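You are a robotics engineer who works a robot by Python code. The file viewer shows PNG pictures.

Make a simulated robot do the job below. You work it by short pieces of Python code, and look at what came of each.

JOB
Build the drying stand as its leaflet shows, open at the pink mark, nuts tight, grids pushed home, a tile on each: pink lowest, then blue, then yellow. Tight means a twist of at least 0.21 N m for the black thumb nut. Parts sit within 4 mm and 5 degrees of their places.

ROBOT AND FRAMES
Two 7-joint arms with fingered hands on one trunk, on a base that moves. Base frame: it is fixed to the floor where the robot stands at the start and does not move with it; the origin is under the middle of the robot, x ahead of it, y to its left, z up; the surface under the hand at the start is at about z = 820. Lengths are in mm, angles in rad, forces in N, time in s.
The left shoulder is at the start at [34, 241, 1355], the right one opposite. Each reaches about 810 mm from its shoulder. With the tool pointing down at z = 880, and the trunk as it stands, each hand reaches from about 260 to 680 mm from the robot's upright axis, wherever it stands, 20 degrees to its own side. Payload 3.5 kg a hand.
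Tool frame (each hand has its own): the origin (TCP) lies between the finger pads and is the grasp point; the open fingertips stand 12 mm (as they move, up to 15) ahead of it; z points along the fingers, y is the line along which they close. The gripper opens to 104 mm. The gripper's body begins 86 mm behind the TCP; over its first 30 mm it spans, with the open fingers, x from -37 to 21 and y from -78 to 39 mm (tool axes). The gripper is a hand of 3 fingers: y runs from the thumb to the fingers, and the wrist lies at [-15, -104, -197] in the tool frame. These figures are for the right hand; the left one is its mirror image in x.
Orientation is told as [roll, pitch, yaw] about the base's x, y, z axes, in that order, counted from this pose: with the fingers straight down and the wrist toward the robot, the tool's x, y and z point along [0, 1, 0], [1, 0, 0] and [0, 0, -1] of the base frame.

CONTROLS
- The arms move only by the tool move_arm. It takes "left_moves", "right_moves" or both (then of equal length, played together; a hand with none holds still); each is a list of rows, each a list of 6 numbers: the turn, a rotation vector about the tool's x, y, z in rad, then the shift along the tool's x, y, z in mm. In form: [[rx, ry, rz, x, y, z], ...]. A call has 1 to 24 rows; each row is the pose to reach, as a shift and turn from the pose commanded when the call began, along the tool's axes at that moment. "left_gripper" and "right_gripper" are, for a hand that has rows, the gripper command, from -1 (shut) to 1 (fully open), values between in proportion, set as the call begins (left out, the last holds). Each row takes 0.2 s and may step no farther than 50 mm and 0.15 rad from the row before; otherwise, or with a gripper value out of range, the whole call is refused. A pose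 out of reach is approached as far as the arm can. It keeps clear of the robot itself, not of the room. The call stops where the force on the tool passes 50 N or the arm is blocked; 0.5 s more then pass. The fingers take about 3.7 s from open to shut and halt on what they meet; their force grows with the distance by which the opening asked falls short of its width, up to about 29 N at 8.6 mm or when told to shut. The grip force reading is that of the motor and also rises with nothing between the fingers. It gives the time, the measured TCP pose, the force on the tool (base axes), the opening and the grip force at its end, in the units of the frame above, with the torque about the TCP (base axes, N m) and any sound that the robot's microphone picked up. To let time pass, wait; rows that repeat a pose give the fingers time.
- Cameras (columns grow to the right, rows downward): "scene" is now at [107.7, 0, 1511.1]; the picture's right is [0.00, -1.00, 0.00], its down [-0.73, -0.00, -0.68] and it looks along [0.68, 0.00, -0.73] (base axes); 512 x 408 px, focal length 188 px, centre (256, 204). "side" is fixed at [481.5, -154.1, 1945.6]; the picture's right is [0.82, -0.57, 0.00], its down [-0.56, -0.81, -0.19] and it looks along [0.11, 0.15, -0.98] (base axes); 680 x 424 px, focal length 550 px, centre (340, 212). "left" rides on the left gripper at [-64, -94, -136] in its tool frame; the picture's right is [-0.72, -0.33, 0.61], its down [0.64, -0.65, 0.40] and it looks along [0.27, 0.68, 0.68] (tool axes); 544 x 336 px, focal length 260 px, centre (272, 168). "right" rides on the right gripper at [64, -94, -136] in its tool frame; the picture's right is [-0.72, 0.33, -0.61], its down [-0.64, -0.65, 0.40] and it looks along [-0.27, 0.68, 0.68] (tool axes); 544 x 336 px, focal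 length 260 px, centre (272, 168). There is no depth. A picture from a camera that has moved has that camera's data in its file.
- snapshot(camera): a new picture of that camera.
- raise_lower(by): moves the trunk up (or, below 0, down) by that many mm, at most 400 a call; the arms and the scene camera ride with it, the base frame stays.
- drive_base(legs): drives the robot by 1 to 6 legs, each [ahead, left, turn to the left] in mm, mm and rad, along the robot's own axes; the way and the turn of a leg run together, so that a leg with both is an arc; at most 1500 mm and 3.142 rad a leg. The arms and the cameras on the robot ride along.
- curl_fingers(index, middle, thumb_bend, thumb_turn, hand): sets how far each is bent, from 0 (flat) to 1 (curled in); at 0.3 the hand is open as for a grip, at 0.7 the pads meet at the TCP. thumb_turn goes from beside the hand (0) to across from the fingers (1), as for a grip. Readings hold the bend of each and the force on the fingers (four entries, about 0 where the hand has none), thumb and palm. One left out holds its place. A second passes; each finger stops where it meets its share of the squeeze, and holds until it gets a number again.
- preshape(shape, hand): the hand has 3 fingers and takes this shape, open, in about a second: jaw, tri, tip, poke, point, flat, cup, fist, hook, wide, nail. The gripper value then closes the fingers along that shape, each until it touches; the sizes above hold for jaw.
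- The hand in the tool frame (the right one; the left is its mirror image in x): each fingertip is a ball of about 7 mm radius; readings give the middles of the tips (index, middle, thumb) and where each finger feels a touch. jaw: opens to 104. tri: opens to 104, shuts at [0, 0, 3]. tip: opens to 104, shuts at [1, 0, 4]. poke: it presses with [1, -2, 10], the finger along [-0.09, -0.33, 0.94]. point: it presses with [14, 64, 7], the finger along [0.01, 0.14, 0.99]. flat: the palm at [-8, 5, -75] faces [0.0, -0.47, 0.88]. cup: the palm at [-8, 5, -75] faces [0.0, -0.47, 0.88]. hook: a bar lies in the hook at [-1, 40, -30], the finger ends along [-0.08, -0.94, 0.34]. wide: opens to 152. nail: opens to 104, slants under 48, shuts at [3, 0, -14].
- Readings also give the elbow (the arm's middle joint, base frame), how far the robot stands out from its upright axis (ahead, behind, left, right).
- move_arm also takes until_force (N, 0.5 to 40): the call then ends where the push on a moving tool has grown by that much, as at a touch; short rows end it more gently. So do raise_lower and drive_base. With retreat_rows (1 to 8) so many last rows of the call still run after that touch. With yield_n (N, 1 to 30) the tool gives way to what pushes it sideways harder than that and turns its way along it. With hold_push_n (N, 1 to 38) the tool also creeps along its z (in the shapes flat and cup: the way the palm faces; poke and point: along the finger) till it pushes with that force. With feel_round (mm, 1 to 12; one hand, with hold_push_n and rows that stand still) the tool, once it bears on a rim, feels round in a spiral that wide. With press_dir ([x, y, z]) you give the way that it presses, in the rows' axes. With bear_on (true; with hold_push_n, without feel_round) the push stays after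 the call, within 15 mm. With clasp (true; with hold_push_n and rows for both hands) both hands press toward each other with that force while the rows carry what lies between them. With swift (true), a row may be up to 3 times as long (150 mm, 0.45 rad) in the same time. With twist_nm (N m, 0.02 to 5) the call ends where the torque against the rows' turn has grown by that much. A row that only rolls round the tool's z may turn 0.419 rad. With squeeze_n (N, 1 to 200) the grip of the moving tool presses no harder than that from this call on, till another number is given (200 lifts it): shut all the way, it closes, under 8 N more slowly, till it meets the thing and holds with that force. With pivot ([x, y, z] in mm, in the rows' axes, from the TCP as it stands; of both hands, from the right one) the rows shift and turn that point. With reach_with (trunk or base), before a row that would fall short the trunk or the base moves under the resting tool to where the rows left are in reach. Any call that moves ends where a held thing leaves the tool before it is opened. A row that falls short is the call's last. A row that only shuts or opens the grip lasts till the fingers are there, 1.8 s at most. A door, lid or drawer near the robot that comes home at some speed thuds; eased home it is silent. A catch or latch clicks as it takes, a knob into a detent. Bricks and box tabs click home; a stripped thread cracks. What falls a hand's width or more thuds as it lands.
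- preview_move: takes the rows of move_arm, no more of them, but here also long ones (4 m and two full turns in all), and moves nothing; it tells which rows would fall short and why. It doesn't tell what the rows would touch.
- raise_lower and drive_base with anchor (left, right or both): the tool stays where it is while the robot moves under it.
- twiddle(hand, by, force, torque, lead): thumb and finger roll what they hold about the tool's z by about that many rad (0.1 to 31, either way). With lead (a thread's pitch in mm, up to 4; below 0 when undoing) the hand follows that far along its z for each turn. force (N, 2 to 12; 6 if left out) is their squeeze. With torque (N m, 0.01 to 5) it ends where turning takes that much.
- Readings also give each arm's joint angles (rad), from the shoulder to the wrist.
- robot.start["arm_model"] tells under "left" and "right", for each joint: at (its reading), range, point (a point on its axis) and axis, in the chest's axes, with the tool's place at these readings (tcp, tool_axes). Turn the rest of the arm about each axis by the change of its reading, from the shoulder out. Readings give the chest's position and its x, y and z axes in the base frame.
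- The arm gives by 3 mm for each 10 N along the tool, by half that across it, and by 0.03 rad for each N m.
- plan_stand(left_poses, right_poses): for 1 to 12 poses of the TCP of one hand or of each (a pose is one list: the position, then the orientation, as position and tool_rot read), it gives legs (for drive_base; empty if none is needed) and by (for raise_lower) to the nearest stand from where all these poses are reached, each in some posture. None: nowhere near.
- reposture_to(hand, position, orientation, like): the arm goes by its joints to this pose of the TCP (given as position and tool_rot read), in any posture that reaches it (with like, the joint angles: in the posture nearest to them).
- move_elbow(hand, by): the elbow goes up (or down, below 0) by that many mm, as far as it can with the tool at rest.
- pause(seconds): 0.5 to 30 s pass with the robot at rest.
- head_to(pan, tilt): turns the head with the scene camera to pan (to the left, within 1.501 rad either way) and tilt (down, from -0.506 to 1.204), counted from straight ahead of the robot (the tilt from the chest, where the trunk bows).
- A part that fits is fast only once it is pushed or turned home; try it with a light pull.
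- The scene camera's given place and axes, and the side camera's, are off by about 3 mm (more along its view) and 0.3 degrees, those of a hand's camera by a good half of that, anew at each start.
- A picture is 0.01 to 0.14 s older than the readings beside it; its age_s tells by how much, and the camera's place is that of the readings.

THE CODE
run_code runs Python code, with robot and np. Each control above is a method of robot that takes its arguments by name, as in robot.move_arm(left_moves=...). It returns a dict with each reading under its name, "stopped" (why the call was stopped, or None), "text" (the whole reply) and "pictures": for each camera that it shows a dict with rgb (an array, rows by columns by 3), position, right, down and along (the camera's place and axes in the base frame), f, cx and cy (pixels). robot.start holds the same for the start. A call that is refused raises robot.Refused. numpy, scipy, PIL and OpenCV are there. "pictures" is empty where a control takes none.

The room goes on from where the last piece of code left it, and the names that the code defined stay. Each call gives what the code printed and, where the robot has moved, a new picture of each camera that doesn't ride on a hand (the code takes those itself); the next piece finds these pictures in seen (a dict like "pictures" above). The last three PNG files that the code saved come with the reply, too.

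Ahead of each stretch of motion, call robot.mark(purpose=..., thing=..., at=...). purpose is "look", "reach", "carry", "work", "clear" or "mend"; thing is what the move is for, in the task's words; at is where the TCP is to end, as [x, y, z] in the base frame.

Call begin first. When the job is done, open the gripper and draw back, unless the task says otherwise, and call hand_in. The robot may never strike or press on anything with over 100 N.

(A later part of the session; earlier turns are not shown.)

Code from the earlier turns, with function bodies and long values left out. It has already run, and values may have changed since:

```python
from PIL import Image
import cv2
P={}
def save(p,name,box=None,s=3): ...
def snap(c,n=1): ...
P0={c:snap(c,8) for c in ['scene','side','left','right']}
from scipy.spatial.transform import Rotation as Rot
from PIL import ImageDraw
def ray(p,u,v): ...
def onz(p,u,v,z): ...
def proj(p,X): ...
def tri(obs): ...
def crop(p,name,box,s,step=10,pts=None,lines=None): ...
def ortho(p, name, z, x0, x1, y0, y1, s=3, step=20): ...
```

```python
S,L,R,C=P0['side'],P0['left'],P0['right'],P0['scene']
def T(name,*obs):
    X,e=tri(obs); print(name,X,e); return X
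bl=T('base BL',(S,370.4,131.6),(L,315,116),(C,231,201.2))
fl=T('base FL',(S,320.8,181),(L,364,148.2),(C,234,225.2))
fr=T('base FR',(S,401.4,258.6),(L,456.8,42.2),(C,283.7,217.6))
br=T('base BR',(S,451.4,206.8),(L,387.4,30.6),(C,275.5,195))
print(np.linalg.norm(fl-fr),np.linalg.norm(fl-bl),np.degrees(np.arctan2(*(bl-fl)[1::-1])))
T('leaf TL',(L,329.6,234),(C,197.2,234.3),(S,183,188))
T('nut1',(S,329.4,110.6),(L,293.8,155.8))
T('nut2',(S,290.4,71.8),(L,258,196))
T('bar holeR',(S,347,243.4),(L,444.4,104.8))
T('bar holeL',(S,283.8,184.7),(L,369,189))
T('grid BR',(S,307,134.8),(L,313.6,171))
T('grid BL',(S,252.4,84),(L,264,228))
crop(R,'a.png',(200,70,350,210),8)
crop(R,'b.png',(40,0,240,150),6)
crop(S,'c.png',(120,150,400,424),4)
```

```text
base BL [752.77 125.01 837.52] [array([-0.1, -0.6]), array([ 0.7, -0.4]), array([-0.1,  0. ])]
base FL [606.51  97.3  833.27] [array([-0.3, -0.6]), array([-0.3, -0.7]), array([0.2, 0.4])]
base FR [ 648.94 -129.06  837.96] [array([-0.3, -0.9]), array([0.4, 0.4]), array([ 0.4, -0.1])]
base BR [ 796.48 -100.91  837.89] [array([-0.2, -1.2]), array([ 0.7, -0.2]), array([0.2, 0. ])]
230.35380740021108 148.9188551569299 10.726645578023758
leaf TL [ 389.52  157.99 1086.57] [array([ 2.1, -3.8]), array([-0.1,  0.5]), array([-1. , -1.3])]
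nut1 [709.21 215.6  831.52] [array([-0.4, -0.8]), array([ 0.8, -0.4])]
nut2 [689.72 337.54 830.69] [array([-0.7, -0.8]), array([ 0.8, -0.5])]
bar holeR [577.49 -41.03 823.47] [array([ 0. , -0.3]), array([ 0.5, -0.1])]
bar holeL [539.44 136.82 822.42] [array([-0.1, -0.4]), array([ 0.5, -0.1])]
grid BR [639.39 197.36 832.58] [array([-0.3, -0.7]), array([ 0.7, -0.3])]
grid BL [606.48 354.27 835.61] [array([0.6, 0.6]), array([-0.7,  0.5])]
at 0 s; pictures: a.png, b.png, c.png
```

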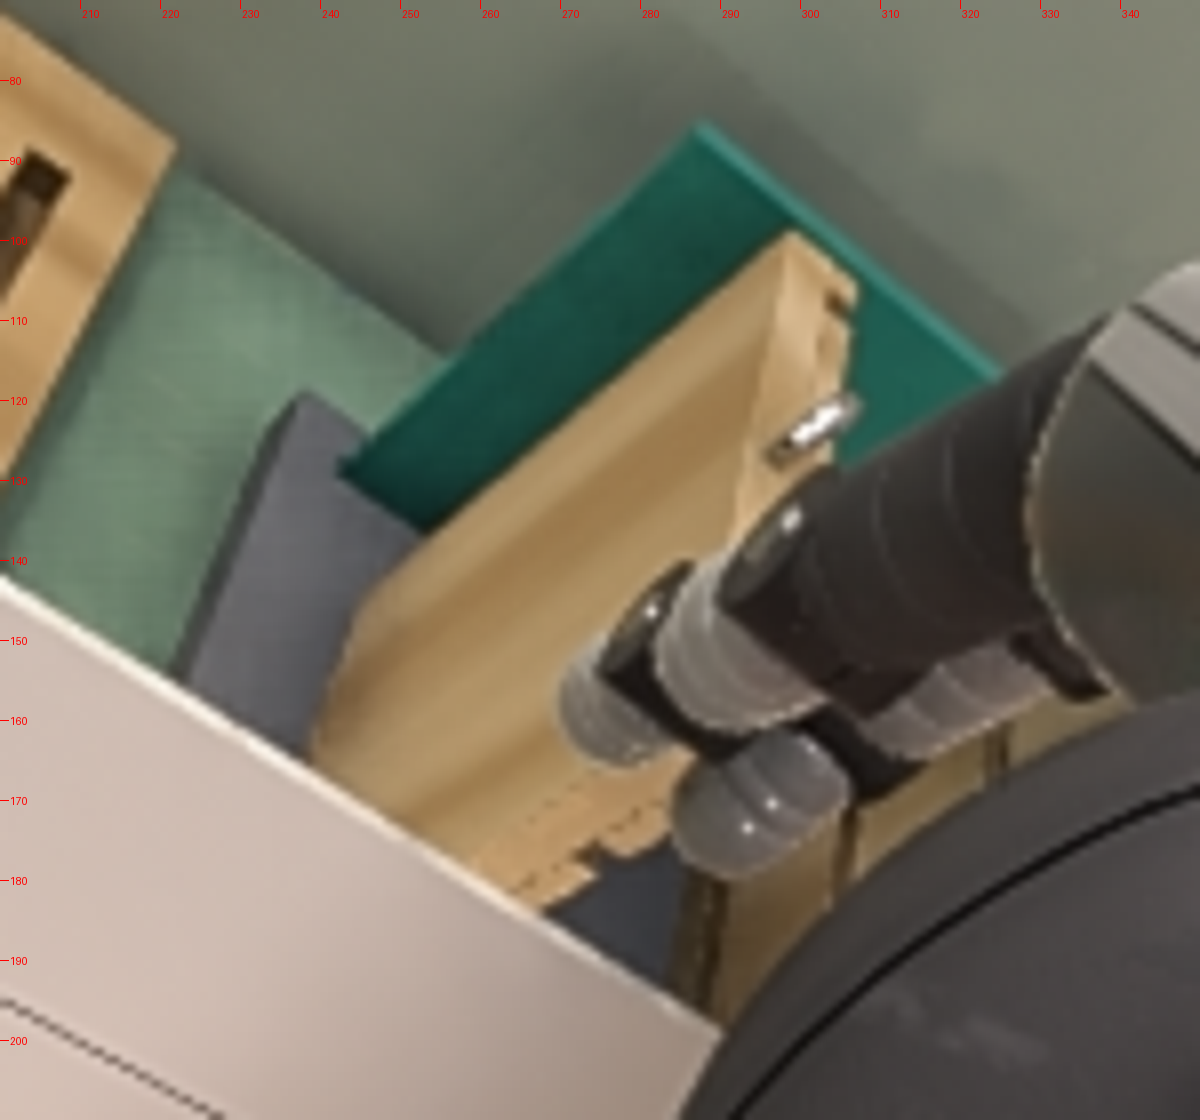

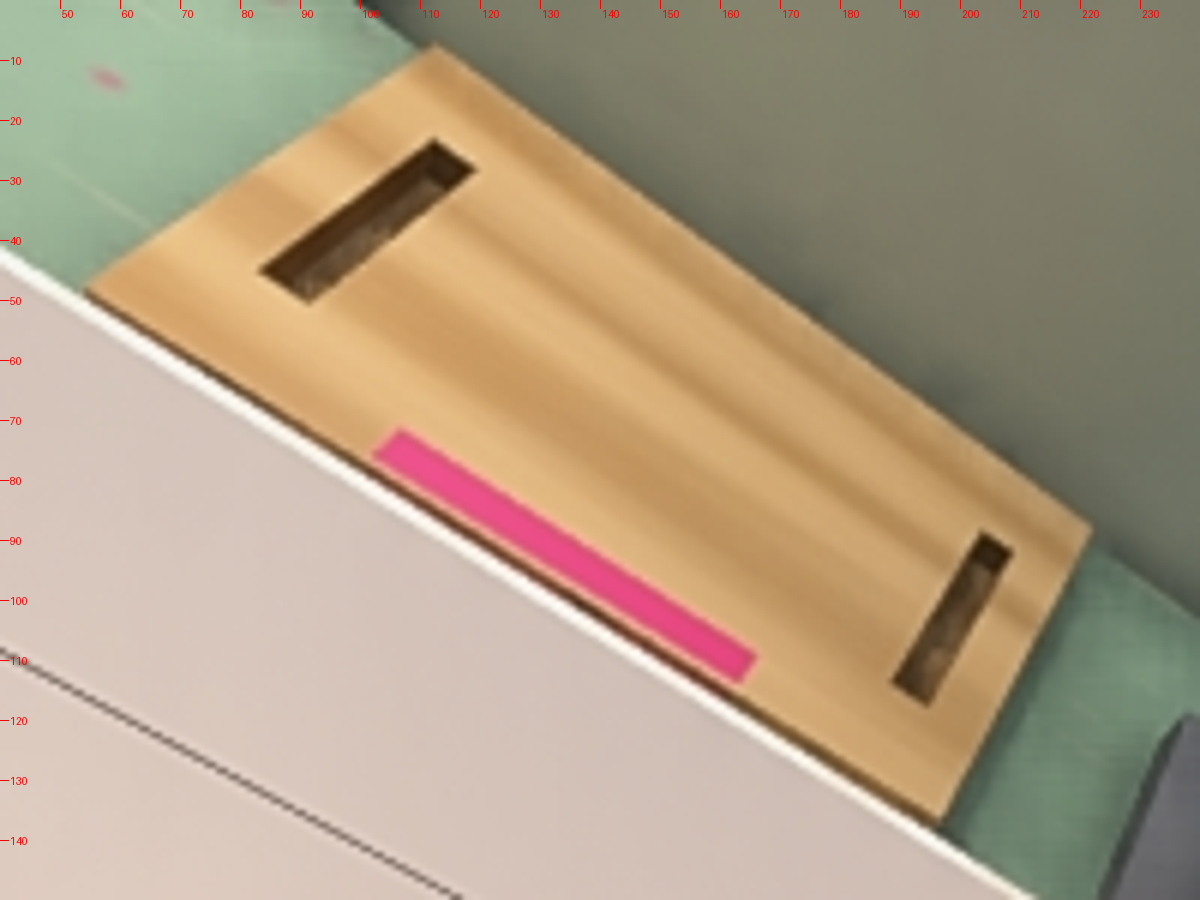

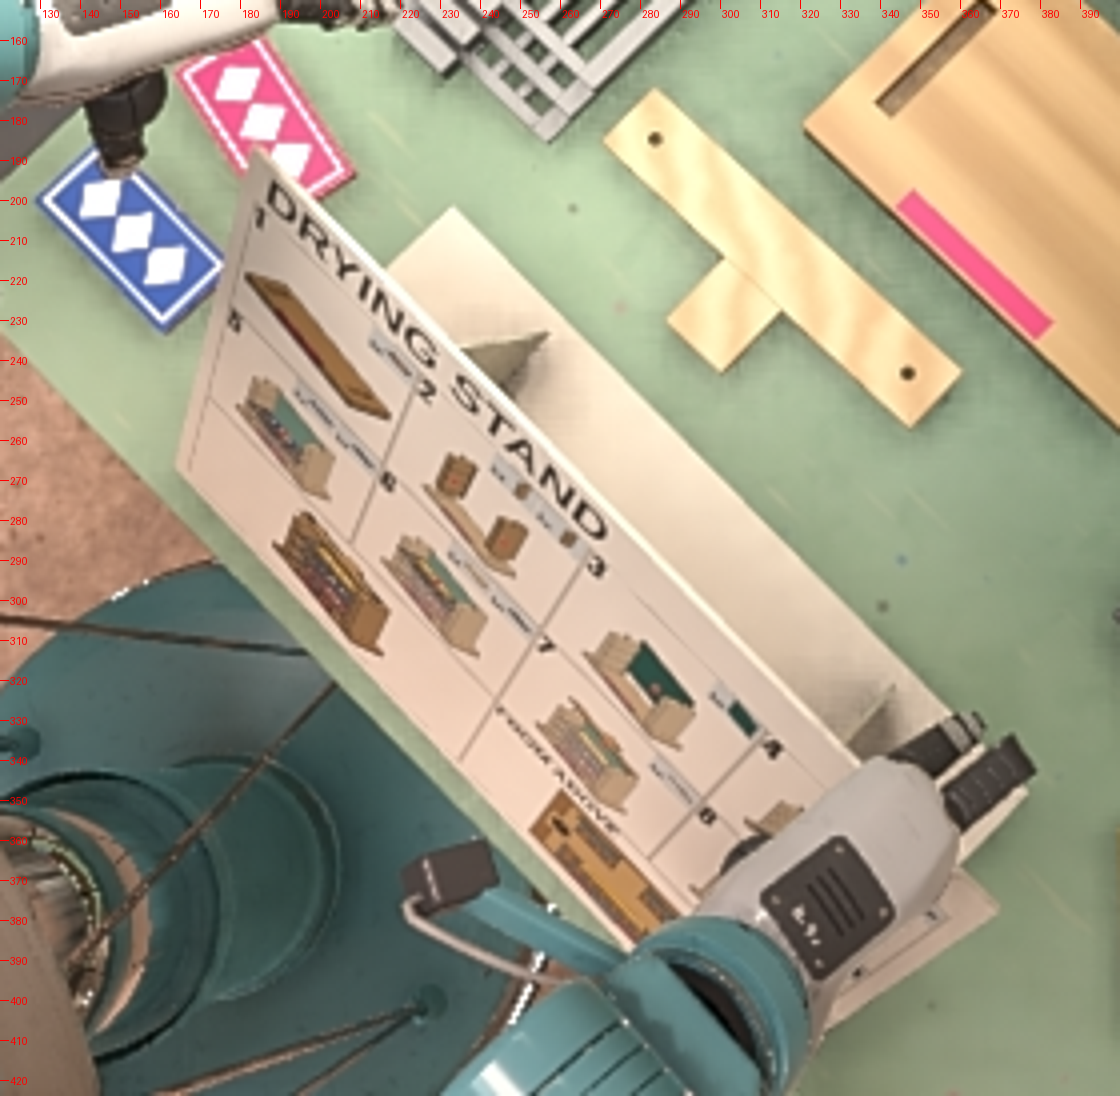

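```python
bl=T('base BL',(S,370.4,131.6),(L,315,116),(R,112.7,7))
fl=T('base FL',(S,320.8,181),(L,364,148.2),(R,53.8,47.8))
fr=T('base FR',(S,401.4,258.6),(L,456.8,42.2),(R,196.8,137))
br=T('base BR',(S,451.4,206.8),(L,387.4,30.6),(R,222.3,88))
O=(bl+fl+fr+br)/4; O[2]=0
TH=np.arctan2(-((fl-fr)+(bl-br))[0],((fl-fr)+(bl-br))[1]); print(O,np.degrees(TH))
RB=Rot.from_euler('z',TH).as_matrix()
def W(u,v=None,z=None):
    p=np.array([u,v,z],float) if v is not None else np.asarray(u,float)
    return p@RB.T+O
def B(X): return (np.asarray(X,float)-O)@RB
def TB(name,*obs):
    X,e=tri(obs); print(name,B(X),e); return B(X)
print(B([bl,fl,fr,br]))
def s6(x,y): return (S,380+x/6,220+y/6)
def s5(x,y): return (S,190+x/5,50+y/5)
def r8(x,y): return (R,200+x/8,70+y/8)
def r6(x,y): return (R,40+x/6,y/6)
def l5(x,y): return (L,240+x/5,y/5)
def c7(x,y): return (C,150+x/7,160+y/7)
TB('slotL BL',s5(877,494),l5(470,553),r6(433,138))
TB('slotL FR',s5(763,648),l5(607,630),r6(309,304))
TB('slotR BR',s5(1217,808),l5(773,202),r6(1015,551))
TB('slotR FL',s5(1060,929),l5(930,266),r6(891,683))
TB('back TL',s6(566,148),r8(697,123),c7(1036,135))
TB('back BLow',s6(460,205),r8(340,467),c7(1006,294))
TB('sideA top back outer',s6(548,268),r8(790,230),c7(1090,148))
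TB('sideA top back inner',s6(595,315),r8(858,287),c7(1118,146))
TB('studA top',s6(420,447),r8(848,405))
TB('rack BL',s6(460,132),r8(303,390),l5(940,50))
TB('back TR',s6(1000,548),c7(1280,106))
TB('sideB top back outer',s6(893,595),c7(1292,124))
TB('leaf TL',(L,329.6,234),(S,183.5,187))
TB('leaf TR',(C,340,215.5),(S,369.5,377.5))
TB('leaf BL',(C,213.7,319),(S,164,267))
print('bench front',B(onz(S,120,234,820)),B(onz(S,174,290,820)),B(onz(C,200,329.5,820)),B(onz(C,350,296,820)))
print('bench back',B(onz(*s5(500,0),820)),B(onz(*s6(1095,485),820)))
print('foot',B(onz(S,233.3,201.5,824)),B(onz(S,257,233,824)),B(onz(S,343.5,321,824)))
print('robot',B([0,0,0]))
# wall paint line
def plane(p,a,b):
    o,d1=ray(p,*a);_,d2=ray(p,*b);n=np.cross(d1,d2);return o,n/np.linalg.norm(n)
o,n=plane(S,(368.5,50),(460,132))
for p,a in [(L,(242,0)),(L,(167,102)),(R,(334,0)),(R,(437,119)),(C,(130,162)),(C,(430,130))]:
    q,d=ray(p,*a); t=((o-q)@n)/(d@n); print('wall',B(q+t*d))
o,n=plane(S,(184.5,186.5),(369.5,377))
for p,a in [(R,(40,42)),(R,(210,150)),(R,(290,199)),(L,(500,54))]:
    q,d=ray(p,*a); t=((o-q)@n)/(d@n); print('leaf top',B(q+t*d))
save(C,'a.png',None,3)
save(S,'b.png',None,2.2)
```

```text
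base BL [749.26 126.15 843.39] [array([-1.7, -1. ]), array([-0.4, -0.7]), array([1.7, 2.2])]
base FL [603.37  97.79 840.67] [array([-1.8, -0.9]), array([-1.1, -1.4]), array([1.8, 3. ])]
base FR [ 647.83 -127.42  841.75] [array([-1. , -1.4]), array([-0.3, -0.3]), array([1.3, 1.6])]
base BR [794.33 -98.69 842.07] [array([-1.3, -1.8]), array([-0.1, -0.6]), array([1. , 1.8])]
[698.7   -0.54   0.  ] 11.251397948541879
[[  74.31  114.39  843.39]
 [ -74.31  115.04  840.67]
 [ -74.64 -114.51  841.75]
 [  74.64 -114.92  842.07]]
slotL BL [ 34.06  91.14 851.13] [array([-1.7,  1.3]), array([-2.5,  1.1]), array([3.8, 1.9])]
slotL FR [-40.64  83.85 843.33] [array([-1.4, -1. ]), array([-0.4, -0.8]), array([1.5, 2. ])]
slotR BR [ 40.68 -95.88 842.07] [array([-1.3, -1.3]), array([-0.7, -0.4]), array([1.2, 1.9])]
slotR FL [-40.5  -83.57 842.44] [array([-1.3, -1.4]), array([-0.8, -0.5]), array([1.4, 2.1])]
back TL [  11.3  -188.57  983.82] [array([-1.3, -1.9]), array([1.6, 2.1]), array([-0.1, -0.1])]
back BLow [   9.03 -188.89  842.03] [array([-1. , -1.2]), array([1.5, 1.8]), array([-0.3, -0.2])]
sideA top back outer [ -22.34 -207.3   998.41] [array([-1. , -1.6]), array([1.6, 2.3]), array([-0.3, -0.2])]
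sideA top back inner [ -22.86 -225.86  998.05] [array([-1. , -1.6]), array([1. , 2.3]), array([-0.1, -0.3])]
studA top [ -88.35 -212.1  1019.23] [array([-0.8, -2.1]), array([1.6, 2.1])]
rack BL [  27.94 -172.34  839.03] [array([-1.1, -1.2]), array([1.2, 1.7]), array([-0.9, -0.1])]
back TR [  12.56 -358.37  978.4 ] [array([-0.3, -1. ]), array([0.4, 0.1])]
sideB top back outer [ -23.53 -341.49  995.27] [array([-0.1, -0.4]), array([0.2, 0. ])]
leaf TL [-270.64  217.98 1080.48] [array([ 2.5, -1.1]), array([-0.6, -1. ])]
leaf TR [-277.05 -203.58 1073.7 ] [array([0.4, 0.1]), array([-0.1, -0.8])]
leaf BL [-419.68  218.15  830.64] [array([0.6, 0.1]), array([-0.4, -0.9])]
bench front [-438.95  335.05  820.  ] [-439.44  170.33  820.  ] [-436.79  264.6   820.  ] [-438.39 -243.45  820.  ]
bench back [ 95.51 372.17 820.  ] [  91.48 -410.61  820.  ]
foot [-228.56  214.85  824.  ] [-240.67  131.9   824.  ] [-244.92 -119.84  824.  ]
robot [-685.16  136.86    0.  ]
wall [ 101.2    70.17 1100.24]
wall [ 102.82  274.99 1098.67]
wall [  99.49 -164.05 1101.7 ]
wall [  99.66 -487.08 1097.48]
wall [ 103.9   467.85 1098.28]
wall [  94.69 -846.09 1105.5 ]
leaf top [-273.04    6.71 1085.91]
leaf top [-274.76  -87.46 1085.47]
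leaf top [-275.9  -152.75 1086.83]
leaf top [-272.08   68.79 1081.45]
at 0 s; pictures: a.png, b.png
```

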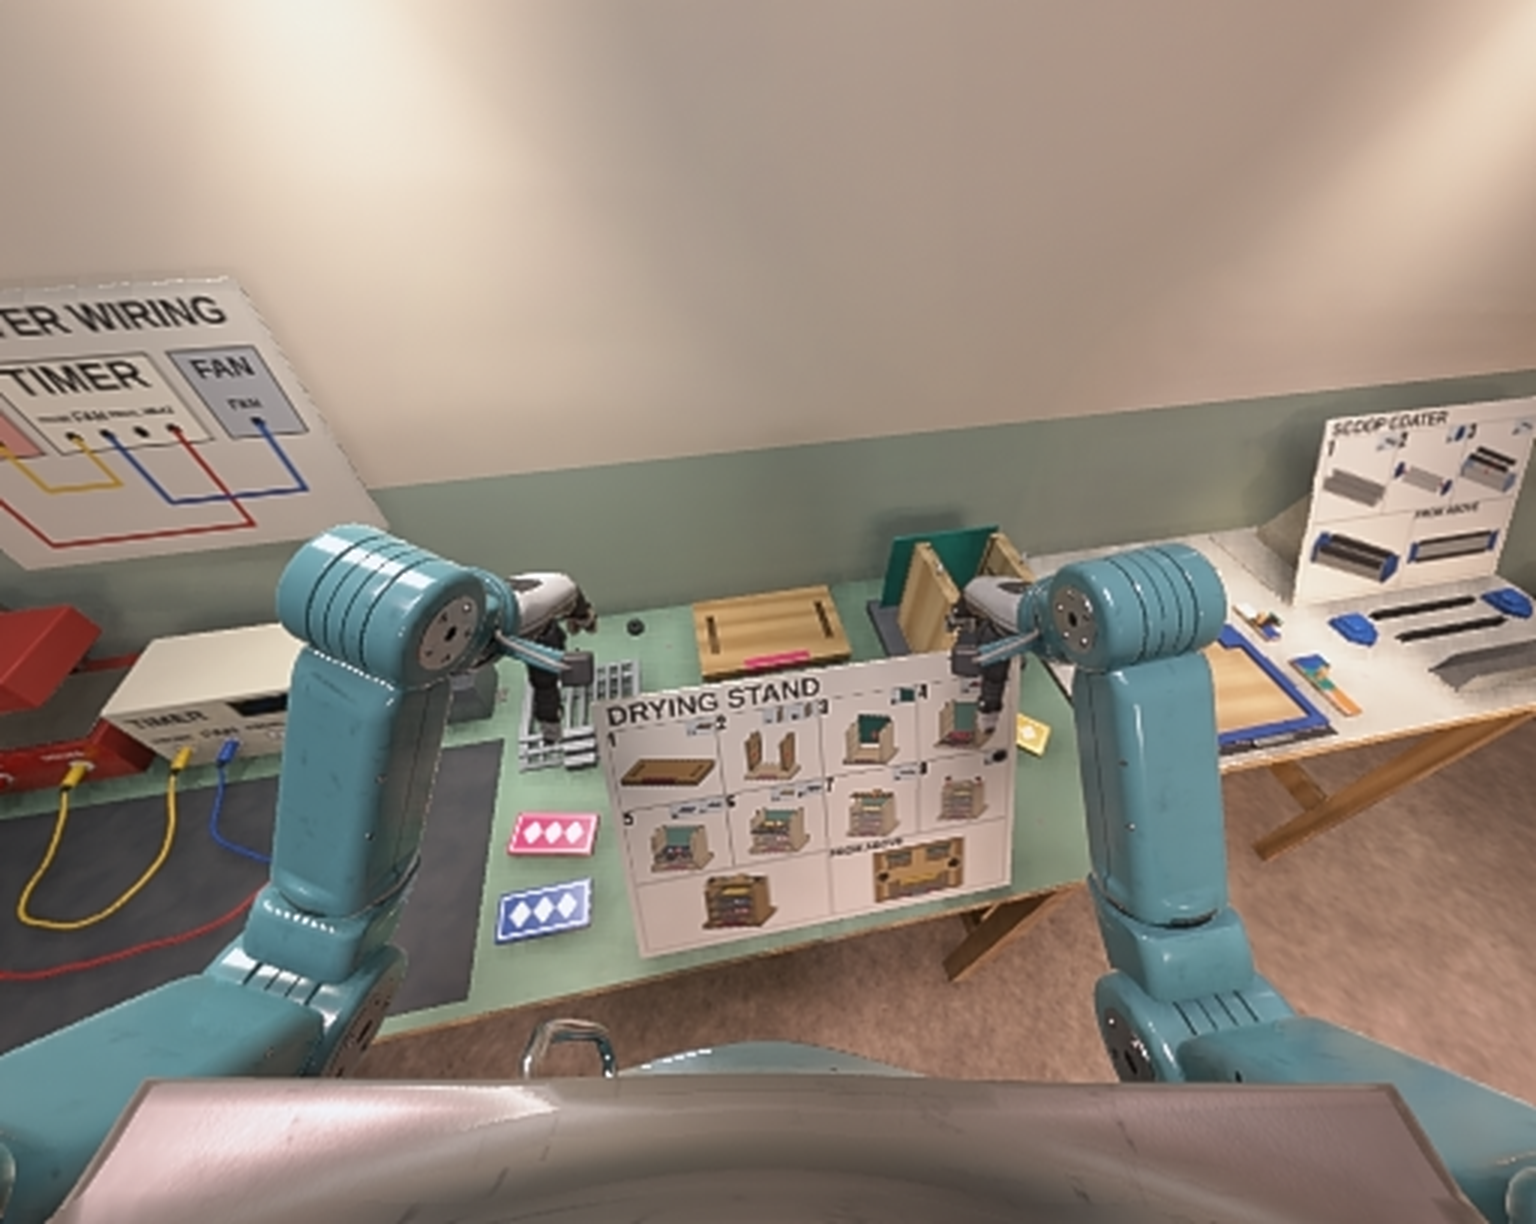

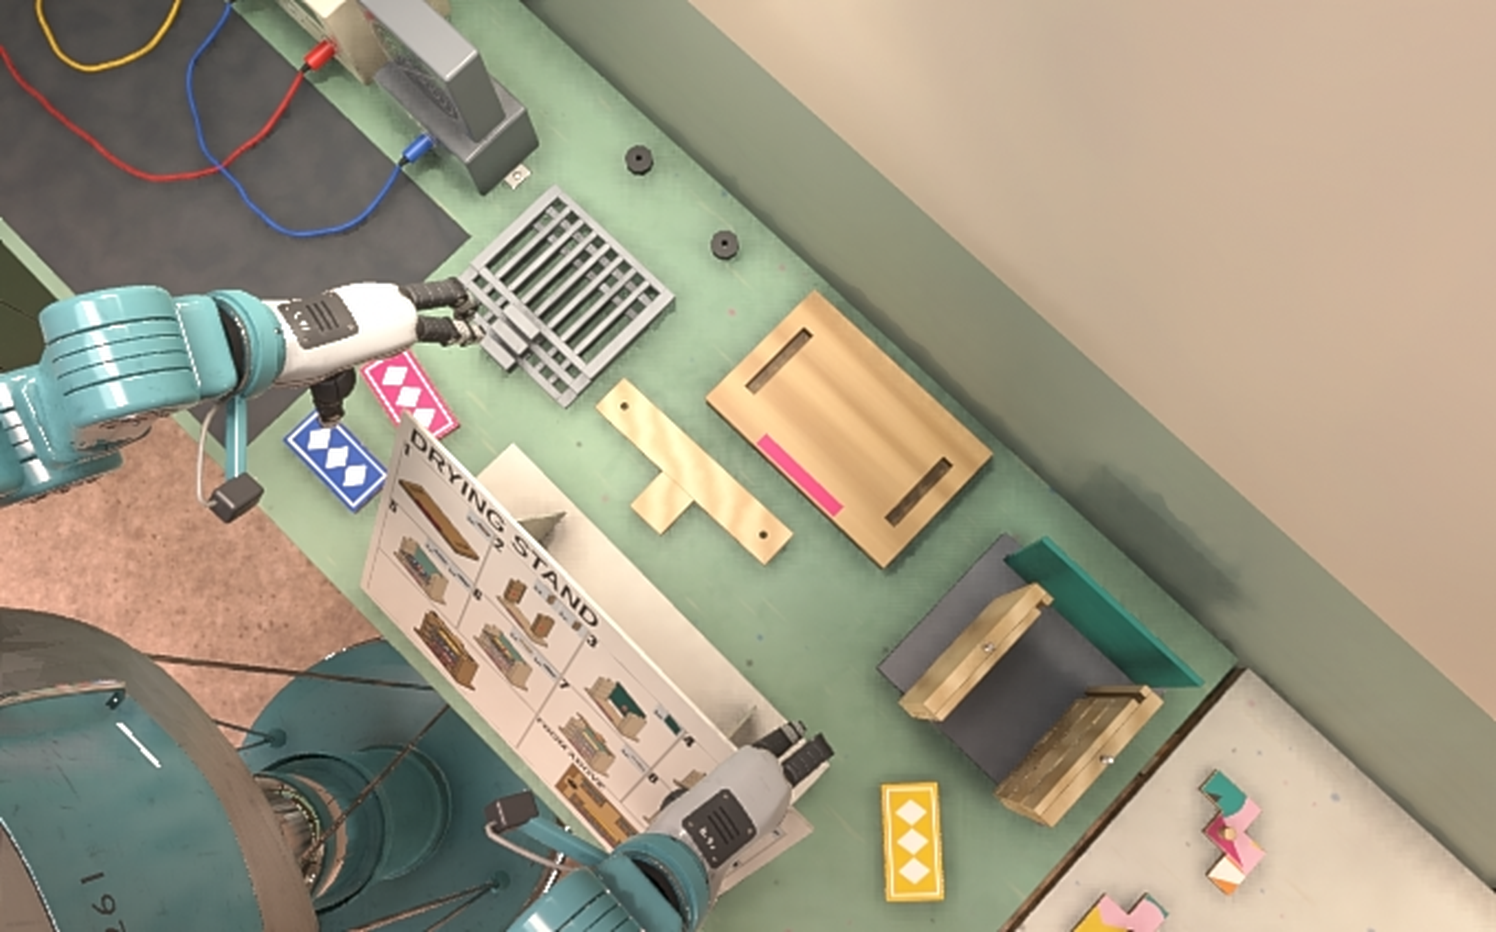

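```python
AM=robot.start['arm_model']
R0=np.array([[0,1,0],[1,0,0],[0,0,-1.]]).T
def rot2R(rpy): return Rot.from_euler('xyz',rpy).as_matrix()@R0
def R2rot(Rm): return Rot.from_matrix(Rm@R0.T).as_euler('xyz')
AMn={h:{k:np.array(v,float) for k,v in AM[h].items()} for h in AM}
for h in AMn:
    AMn[h]['axis']/=np.linalg.norm(AMn[h]['axis'],axis=1)[:,None]
    U,_,Vt=np.linalg.svd(AMn[h]['tool_axes']); AMn[h]['tool_axes']=U@Vt
def rodr(a,t):
    K=np.array([[0,-a[2],a[1]],[a[2],0,-a[0]],[-a[1],a[0],0]]); return np.eye(3)+np.sin(t)*K+(1-np.cos(t))*K@K
def fk(h,q,chest):
    m=AMn[h]; Rc=chest[1].copy(); t=chest[0].copy(); pts=[];axs=[]
    for i in range(7):
        pts.append(Rc@m['point'][i]+t); axs.append(Rc@m['axis'][i])
        Ri=rodr(m['axis'][i],q[i]-m['at'][i]); t=t+Rc@(m['point'][i]-Ri@m['point'][i]); Rc=Rc@Ri
    return Rc@m['tcp']+t,Rc@m['tool_axes'].T,np.array(pts),np.array(axs)
def chest_of(r): return (np.array(r['chest position'],float),np.array(r['chest axes'],float).T)
def ik(h,p,Rm,chest,q0,it=60):
    q=np.array(q0,float); lo,hi=AMn[h]['range'].T
    for k in range(it):
        x,Rx,pts,axs=fk(h,q,chest)
        e=np.r_[(p-x)/300,Rot.from_matrix(Rm@Rx.T).as_rotvec()]
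        if np.abs(e).max()<2e-4: break
        J=np.vstack([np.cross(axs,x-pts).T/300,axs.T])
        n=np.linalg.norm(e); e=e*min(1,0.3/n)
        dq=J.T@np.linalg.solve(J@J.T+1e-3*np.eye(6),e)
        blk=((q<=lo+1e-6)&(dq<0))|((q>=hi-1e-6)&(dq>0))
        if blk.any():
            J[:,blk]=0; dq=J.T@np.linalg.solve(J@J.T+1e-3*np.eye(6),e)
        q=np.clip(q+dq,lo,hi)
    x,Rx,pts,axs=fk(h,q,chest)
    return q,np.linalg.norm(x-p)+300*Rot.from_matrix(Rm@Rx.T).magnitude(),pts
last=robot.start; ch=chest_of(last)
for h in ['left','right']:
    x,Rx,pts,axs=fk(h,last[h+'_joint angles'],ch); print(h,x,R2rot(Rx),pts[3],pts[5], np.linalg.norm(pts[3]-pts[1]),np.linalg.norm(pts[5]-pts[3]))
def circ(c,r,n=40): 
    a=np.linspace(0,2*np.pi,n); return np.array(c)+np.c_[r*np.cos(a),r*np.sin(a),0*a]
lines=[circ([0,0,200],240),circ([0,0,820],100),circ([0,0,820],150),[[0,0,0],[0,0,1000]]]+[fk(h,last[h+'_joint angles'],ch)[2][[3,5,6]] for h in ['left','right']]
crop(S,'a.png',(0,110,400,424),3.5,20,lines=lines,pts=[[0,0,z] for z in range(0,1001,200)])
def ori(yaw=0,fwd=0,side=0):
    # bench-frame: yaw about z, then tilt fingers forward (+u) by fwd, then toward +v by side ; degrees
    return RB@Rot.from_euler('x',side,degrees=True).as_matrix()@Rot.from_euler('y',-fwd,degrees=True).as_matrix()@Rot.from_euler('z',yaw,degrees=True).as_matrix()@R0
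def pose(p,Rm): return [float(a) for a in list(W(p))+list(R2rot(Rm))]
print(robot.plan_stand(right_poses=[pose([-88,-332,975],ori(90,20)),pose([0,-86,975],ori(90,20)),pose([55,0,1120],ori(0))],left_poses=[pose([-88,-216,975],ori(-90,20)),pose([0,86,975],ori(-90,20))]))
print(robot.plan_stand(right_poses=[pose([0,-86,975],ori(90,0))]))
print(robot.plan_stand(right_poses=[pose([60,-86,875],ori(90,0))]))
```

```text
left [ 406.55  178.8  1108.33] [0. 0. 0.] [ 162.21  296.36 1086.23] [ 302.12  193.6  1305.6 ] 302.94353470137816 279.74828605240833
right [ 436.44 -195.79 1077.68] [ 0. -0.  0.] [ 144.95 -268.53 1074.52] [ 331.88 -211.22 1274.84] 302.94505761111395 279.914923664363
{'stopped': None, 'text': 'legs: [[150.0, -150.0, 0.0], [0.0, 0.0, 0.262]]\nby: -200.0', 'legs': [[150.0, -150.0, 0.0], [0.0, 0.0, 0.262]], 'by': -200.0, 'pictures': {}}
{'stopped': None, 'text': 'legs: [[150.0, 0.0, 0.0], [0.0, 0.0, 0.524]]\nby: -100.0', 'legs': [[150.0, 0.0, 0.0], [0.0, 0.0, 0.524]], 'by': -100.0, 'pictures': {}}
{'stopped': None, 'text': 'legs: [[150.0, -75.0, 0.0], [0.0, 0.0, 1.047]]\nby: -100.0', 'legs': [[150.0, -75.0, 0.0], [0.0, 0.0, 1.047]], 'by': -100.0, 'pictures': {}}
at 0 s; pictures: scene, side, a.png
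```

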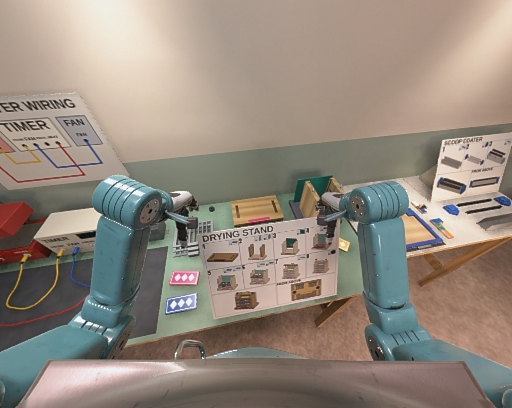

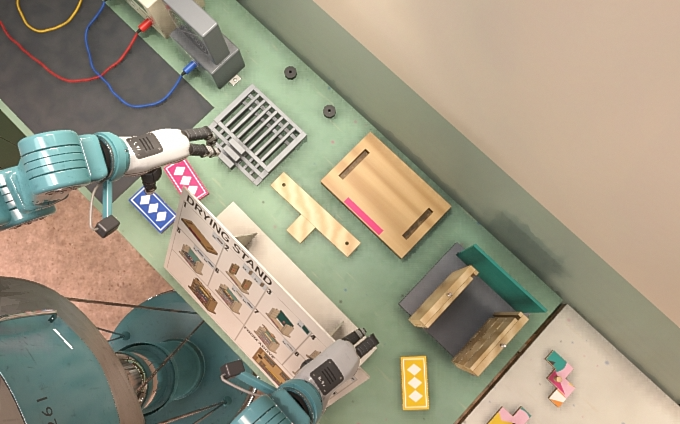

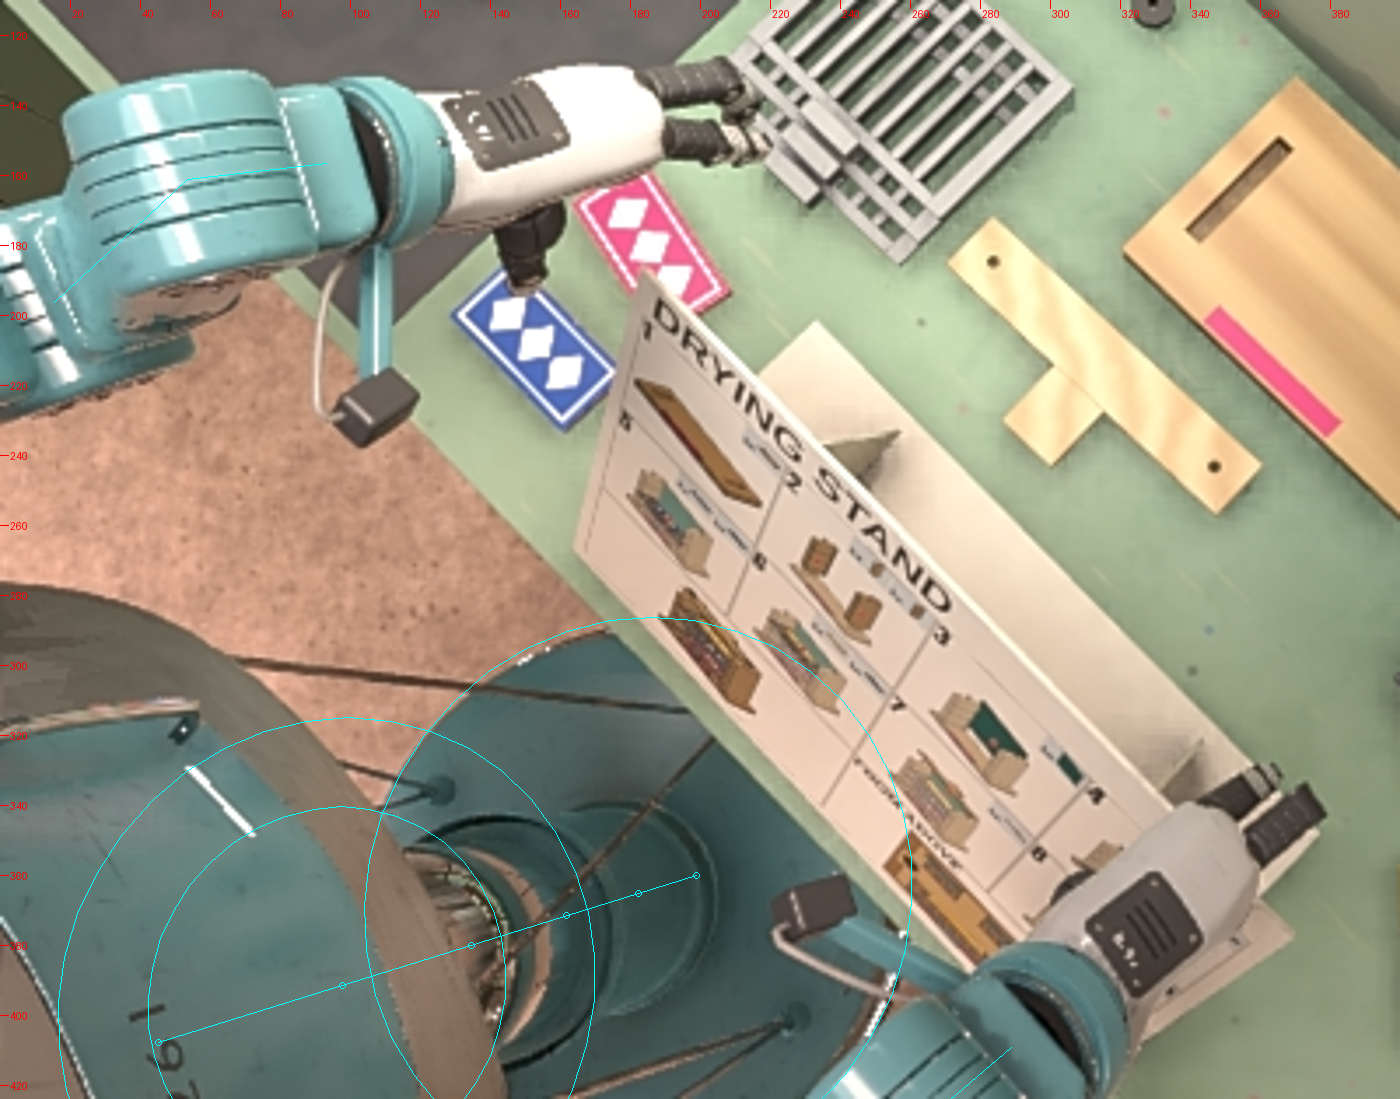

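```python
for v in [-300,-200,-100,0,100,200,300,400]:
    r=robot.plan_stand(right_poses=[pose([60,v-86,900],ori(60,0))],left_poses=[pose([60,v+86,900],ori(-60,0))])
    print(v,r['text'].replace('\n',' '), B([r['legs'][0][0],r['legs'][0][1],0]) if r.get('legs') else None)
crop(C,'a.png',(150,300,350,408),7)
```

```text
-300 legs: None by: None None
-200 legs: None by: None None
-100 legs: [[150.0, -150.0, 0.0], [0.0, 0.0, 0.262]] by: -200.0 [-567.31  -39.53    0.  ]
0 legs: [[150.0, -150.0, 0.0], [0.0, 0.0, 0.262]] by: -200.0 [-567.31  -39.53    0.  ]
100 legs: [[150.0, 75.0, 0.0], [0.0, 0.0, 0.262]] by: -100.0 [-523.41  181.15    0.  ]
200 legs: [[150.0, 75.0, 0.0], [0.0, 0.0, 0.262]] by: -100.0 [-523.41  181.15    0.  ]
300 legs: [[75.0, 300.0, 0.0]] by: -200.0 [-553.07  416.46    0.  ]
400 legs: [[75.0, 375.0, 0.0]] by: -200.0 [-538.44  490.02    0.  ]
at 0 s; pictures: scene, side, a.png
```

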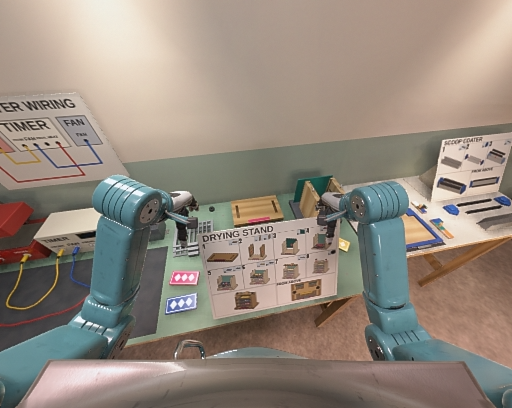

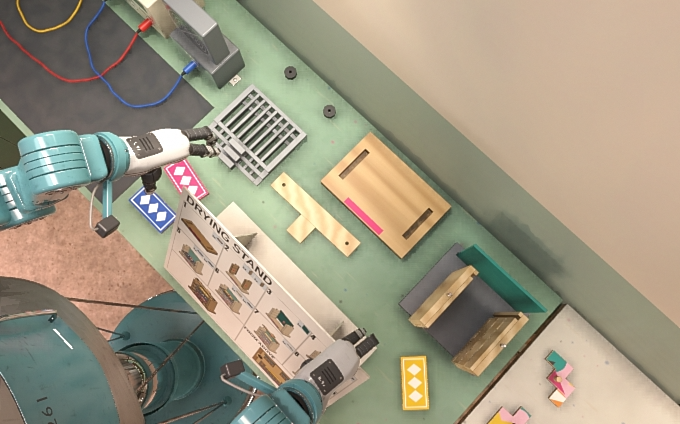

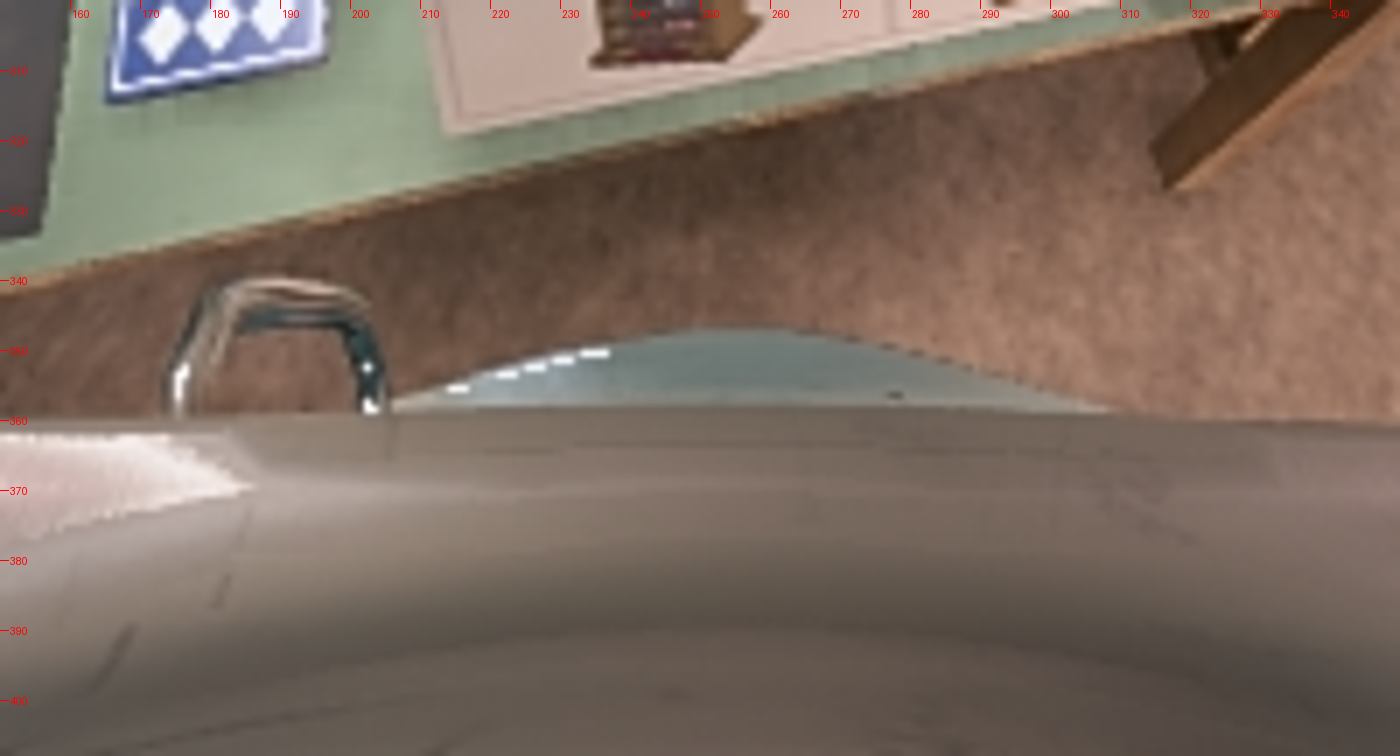

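```python
print('leg',B(onz(C,316,326,0)))
print('fan',TB('fan foot',s5(150,192),c7(97,552)), B(onz(S,218,10,1000)),B(onz(S,205,35,1000)))
print('tiles',[B(onz(S,*a,826)) for a in [(185.5,180),(153.5,207.5),(414.7,382.7)]])
print('grid',[B(onz(*s5(*a),833)) for a in [(312,170),(585,424),(395,612),(122,350)]],[B(onz(*s5(*a),845)) for a in [(237,483),(210,516),(183,551)]])
print('bar',[B(onz(*s5(*a),825)) for a in [(469,673),(785,967),(484,901),(552,967)]],'nuts',[B(onz(*s5(*a),832)) for a in [(697,303),(502,109)]])
def box(lo,hi,Rm=np.eye(3),c=None):
    lo=np.array(lo,float);hi=np.array(hi,float)
    return ((lo+hi)/2 if c is None else np.array(c,float),Rm,(hi-lo)/2)
ang=np.arctan2(1085-825,-273+421)
OBS={'leaflet':box([-151,-212,-3],[151,212,3],Rot.from_euler('y',-ang).as_matrix(),[-347,7,955]),
 'gusL':box([-400,128,820],[-262,136,960]),'gusR':box([-400,-124,820],[-262,-116,960]),
 'gusL2':box([-400,128,820],[-240,136,880]),'gusR2':box([-400,-124,820],[-240,-116,880]),
 'wall':box([99,-2000,0],[300,2000,2500]),'bench':box([-440,-1500,780],[100,1500,820]),
 'fan':box([-80,405,820],[20,560,1010]),
 'rack':box([-145,-375,820],[28,-172,839]),'sideA':box([-152,-226,839],[-22,-207,1018]),'sideB':box([-153,-342,839],[-23,-323,1018]),'back':box([8,-359,830],[14,-188,982]),
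 'base':box([-75,-115,820],[75,115,840])}
def sdf(b,X):
    q=np.abs((X-b[0])@b[1])-b[2]
    return np.linalg.norm(np.maximum(q,0),axis=-1)+np.minimum(q.max(-1),0)
HS=np.array([[-15,-104,-197,58],[-15,-71,-153,42],[-15,-52,-128,36],[-10,-30,-112,30],[-8,-5,-100,30],[-8,15,-88,28],[67,-101,-143,24],[30,-85,-140,12],[0,-30,-75,22]],float)
def spheres(h,p,Rm,pts=None):
    s=HS.copy()
    if h=='left': s[:,0]*=-1
    X=s[:,:3]@Rm.T+p; r=s[:,3]; nm=['wrist','j7','flange','h1','h2','h3','cam','camarm','thumb']
    if pts is not None:
        fa=[pts[3]+(pts[5]-pts[3])*t for t in np.linspace(0,.9,10)]; ua=[pts[1]+(pts[3]-pts[1])*t for t in np.linspace(.3,.9,5)]
        X=np.vstack([X,fa,ua]); r=np.r_[r,[58,55,52,48]+[45]*6,[58]*5]; nm=nm+['elbow']+['fore']*9+['upper']*5
    return B(X),r,nm
def clear(h,p,Rm,pts=None,skip=()):
    X,r,nm=spheres(h,p,Rm,pts); best=(1e9,)
    for k,b in OBS.items():
        if k in skip: continue
        d=sdf(b,X)-r; i=d.argmin()
        if d[i]<best[0]: best=(round(float(d[i])),k,nm[i])
    return best
def chest_at(u,v,dz=0,hd=0):
    Rh=Rot.from_euler('z',TH+np.radians(hd)).as_matrix()
    return (W(u,v,0)+Rh@np.array([14.3,0,1355.9+dz]),Rh@ch[1])
def scan(h,p,Rm,chest,n=14,skip=()):
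    rng=np.random.default_rng(0); out=[]
    for k in range(n):
        q0=AMn[h]['at'].copy(); q0[:4]=[rng.uniform(0,1.5),rng.uniform(-.3,1.5),rng.uniform(-1.5,1),1.2]; q0[5]=-1
        q,e,pts=ik(h,W(p),Rm,chest,q0)
        if e<1: out.append((B(pts[3]).round(),clear(h,W(p),Rm,pts,skip),q.round(2)))
    out.sort(key=lambda a:a[0][2])
    return out
for dz in [0,70]:
  c_=chest_at(-540,10,dz); print('dz',dz)
  for nm,h,p,o in [('A pick','right',[-88,-216,975],ori(90,10)),('A put','right',[0,86,975],ori(90,10)),('B pick','right',[-88,-332,975],ori(90,10)),('B put','right',[0,-86,975],ori(90,10)),
    ('back pick','right',[11,-274,965],ori(0)),('back put','right',[55,0,965],ori(0)),('grid pick','left',[-140,285,842],ori(-90)),('grid in','left',[-190,0,860],ori(-90)),('grid in2','left',[-110,0,860],ori(-90)),
    ('tile put','left',[0,0,860],ori(0)),('nut far','left',[55,335,828],ori(60)),('nut put','left',[0,-90,1010],ori(-20))]:
    s=scan(h,p,o,c_,8)
    print(nm, (s[0],s[-1]) if s else None)
```

```text
leg [-401.84 -338.91    0.  ]
fan foot [-74.47 416.91 822.69] [array([-0. , -0.1]), array([0., 0.])]
fan [-74.47 416.91 822.69] [   4.66  450.15 1000.  ] [ -47.38  430.64 1000.  ]
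tiles [array([-266.23,  319.5 ,  826.  ]), array([-352.5 ,  324.25,  826.  ]), array([-233.41, -302.28,  826.  ])]
grid [array([-20.56, 369.07, 833.  ]), array([-20.26, 204.  , 833.  ]), array([-133.8 ,  203.38,  833.  ]), array([-133.68,  368.81,  833.  ])] [array([-141.75,  286.91,  845.  ]), array([-159.49,  284.7 ,  845.  ]), array([-177.74,  281.88,  845.  ])]
bar [array([-130.01,  164.55,  825.  ]), array([-127.44,  -16.59,  825.  ]), array([-193.91,   91.67,  825.  ]), array([-193.88,   52.2 ,  825.  ])] nuts [array([ 51.64, 207.85, 832.  ]), array([ 56.48, 330.44, 832.  ])]
dz 0
A pick ((array([-376., -313., 1094.]), (15, 'sideA', 'thumb'), array([ 0.4 ,  0.28,  0.  ,  1.59,  0.94, -1.73, -1.44])), (array([-324., -461., 1279.]), (15, 'sideA', 'thumb'), array([ 1.22,  0.96, -1.63,  1.59,  1.93, -0.74, -1.3 ])))
A put ((array([-272., -138., 1186.]), (40, 'leaflet', 'elbow'), array([ 0.89, -0.28, -0.37,  0.74,  0.64, -1.22, -1.26])), (array([-229., -192., 1238.]), (60, 'wall', 'wrist'), array([ 1.2 , -0.03, -1.43,  0.74,  1.63, -0.84, -1.06])))
B pick ((array([-372., -364., 1118.]), (15, 'sideB', 'thumb'), array([ 0.45,  0.44,  0.16,  1.38,  1.03, -1.8 , -1.68])), (array([-356., -486., 1291.]), (15, 'sideB', 'thumb'), array([ 1.22,  1.1 , -1.63,  1.38,  2.2 , -0.91, -1.72])))
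B put ((array([-293., -237., 1139.]), (5, 'leaflet', 'elbow'), array([ 0.72,  0.04, -0.22,  1.13,  0.78, -1.5 , -1.4 ])), (array([-243., -339., 1251.]), (60, 'wall', 'wrist'), array([ 1.23,  0.46, -1.53,  1.13,  1.85, -0.83, -1.21])))
back pick ((array([-357., -227., 1091.]), (-4, 'leaflet', 'fore'), array([ 0.46, -0.03,  0.23,  1.53,  0.02, -1.3 , -0.24])), (array([-319., -437., 1236.]), (31, 'sideA', 'thumb'), array([ 1.01,  0.84, -1.33,  1.53,  0.67, -0.88,  0.92])))
back put ((array([-313., -109., 1155.]), (1, 'wall', 'h3'), array([ 0.7 , -0.4 , -0.12,  0.97, -0.45, -1.08,  0.36])), (array([-242., -213., 1206.]), (1, 'wall', 'h3'), array([ 1.07,  0.03, -1.28,  0.97,  0.43, -1.09,  1.05])))
grid pick ((array([-397.,  347., 1090.]), (-2, 'fan', 'wrist'), array([ 0.33,  0.33, -0.  ,  1.18,  0.95, -1.58, -1.72])), (array([-309.,  451., 1240.]), (-2, 'fan', 'wrist'), array([ 1.13,  0.81, -1.96,  1.18,  2.48, -0.7 , -1.86])))
grid in ((array([-427.,  226., 1064.]), (-38, 'leaflet', 'fore'), array([ 0.22, -0.04, -0.45,  1.47,  0.63, -1.37, -1.15])), (array([-251.,  326., 1210.]), (27, 'leaflet', 'cam'), array([ 1.13,  0.34, -1.94,  1.47,  1.43, -0.42, -0.48])))
grid in2 ((array([-351.,  210., 1098.]), (-49, 'leaflet', 'fore'), array([ 0.49, -0.1 , -0.4 ,  1.07,  0.7 , -1.3 , -1.27])), (array([-250.,  290., 1198.]), (51, 'leaflet', 'fore'), array([ 1.08,  0.22, -1.76,  1.07,  1.84, -0.61, -1.02])))
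tile put ((array([-328.,  169., 1123.]), (-28, 'leaflet', 'fore'), array([ 0.61, -0.21, -0.64,  0.85, -0.27, -0.93,  0.8 ])), (array([-273.,  211., 1166.]), (15, 'leaflet', 'fore'), array([ 0.91, -0.04, -1.44,  0.85,  0.28, -0.93,  1.27])))
nut far None
nut put ((array([-317.,  120., 1157.]), (22, 'leaflet', 'fore'), array([ 0.71, -0.4 , -0.48,  1.09, -0.16, -1.23,  0.28])), (array([-236.,  199., 1226.]), (54, 'wall', 'h3'), array([ 1.14, -0.08, -1.37,  1.09,  0.56, -1.11,  0.89])))
dz 70
A pick ((array([-387., -307., 1157.]), (15, 'sideA', 'thumb'), array([ 0.36,  0.26, -0.02,  1.4 ,  0.9 , -1.57, -1.6 ])), (array([-312., -439., 1322.]), (15, 'sideA', 'thumb'), array([ 1.14,  0.85, -1.72,  1.4 ,  2.06, -0.63, -1.51])))
A put None
B pick ((array([-375., -355., 1182.]), (15, 'sideB', 'thumb'), array([ 0.43,  0.42,  0.12,  1.17,  1.  , -1.64, -1.84])), (array([-322., -459., 1350.]), (15, 'sideB', 'thumb'), array([ 1.28,  0.94, -1.99,  1.17,  2.58, -0.77, -2.04])))
B put ((array([-294., -229., 1208.]), (60, 'wall', 'wrist'), array([ 0.72,  0.02, -0.22,  0.88,  0.78, -1.32, -1.57])), (array([-245., -306., 1291.]), (60, 'wall', 'wrist'), array([ 1.14,  0.35, -1.58,  0.87,  1.99, -0.76, -1.45])))
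back pick ((array([-366., -227., 1156.]), (31, 'sideA', 'thumb'), array([ 0.43, -0.04,  0.25,  1.33,  0.03, -1.07, -0.27])), (array([-316., -414., 1276.]), (31, 'sideA', 'thumb'), array([ 0.92,  0.74, -1.37,  1.33,  0.58, -0.72,  0.95])))
back put ((array([-288., -143., 1233.]), (1, 'wall', 'h3'), array([ 0.8 , -0.25, -0.52,  0.64, -0.2 , -0.87,  0.68])), (array([-257., -175., 1261.]), (1, 'wall', 'h3'), array([ 1.  , -0.09, -1.31,  0.64,  0.38, -0.85,  1.04])))
grid pick ((array([-366.,  333., 1169.]), (-2, 'fan', 'wrist'), array([ 0.44,  0.28, -0.03,  0.76,  0.94, -1.38, -1.96])), (array([-295.,  394., 1261.]), (-2, 'fan', 'wrist'), array([ 1.  ,  0.58, -2.09,  0.76,  2.86, -0.77, -2.19])))
grid in ((array([-419.,  215., 1137.]), (-43, 'leaflet', 'fore'), array([ 0.24, -0.08, -0.42,  1.17,  0.65, -1.17, -1.34])), (array([-262.,  289., 1249.]), (27, 'leaflet', 'cam'), array([ 1.03,  0.21, -2.05,  1.17,  1.85, -0.3 , -0.92])))
grid in2 ((array([-327.,  191., 1188.]), (16, 'leaflet', 'fore'), array([ 0.6 , -0.17, -0.35,  0.61,  0.76, -1.05, -1.53])), (array([-265.,  227., 1242.]), (65, 'leaflet', 'fore'), array([ 1.  ,  0.01, -1.97,  0.61,  2.41, -0.58, -1.54])))
tile put None
nut far None
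nut put ((array([-322.,  121., 1223.]), (54, 'wall', 'h3'), array([ 0.68, -0.4 , -0.48,  0.87, -0.19, -1.  ,  0.31])), (array([-254.,  179., 1272.]), (54, 'wall', 'h3'), array([ 1.05, -0.14, -1.41,  0.87,  0.5 , -0.92,  0.88])))
at 0 s; pictures: none, as the robot has not moved
```

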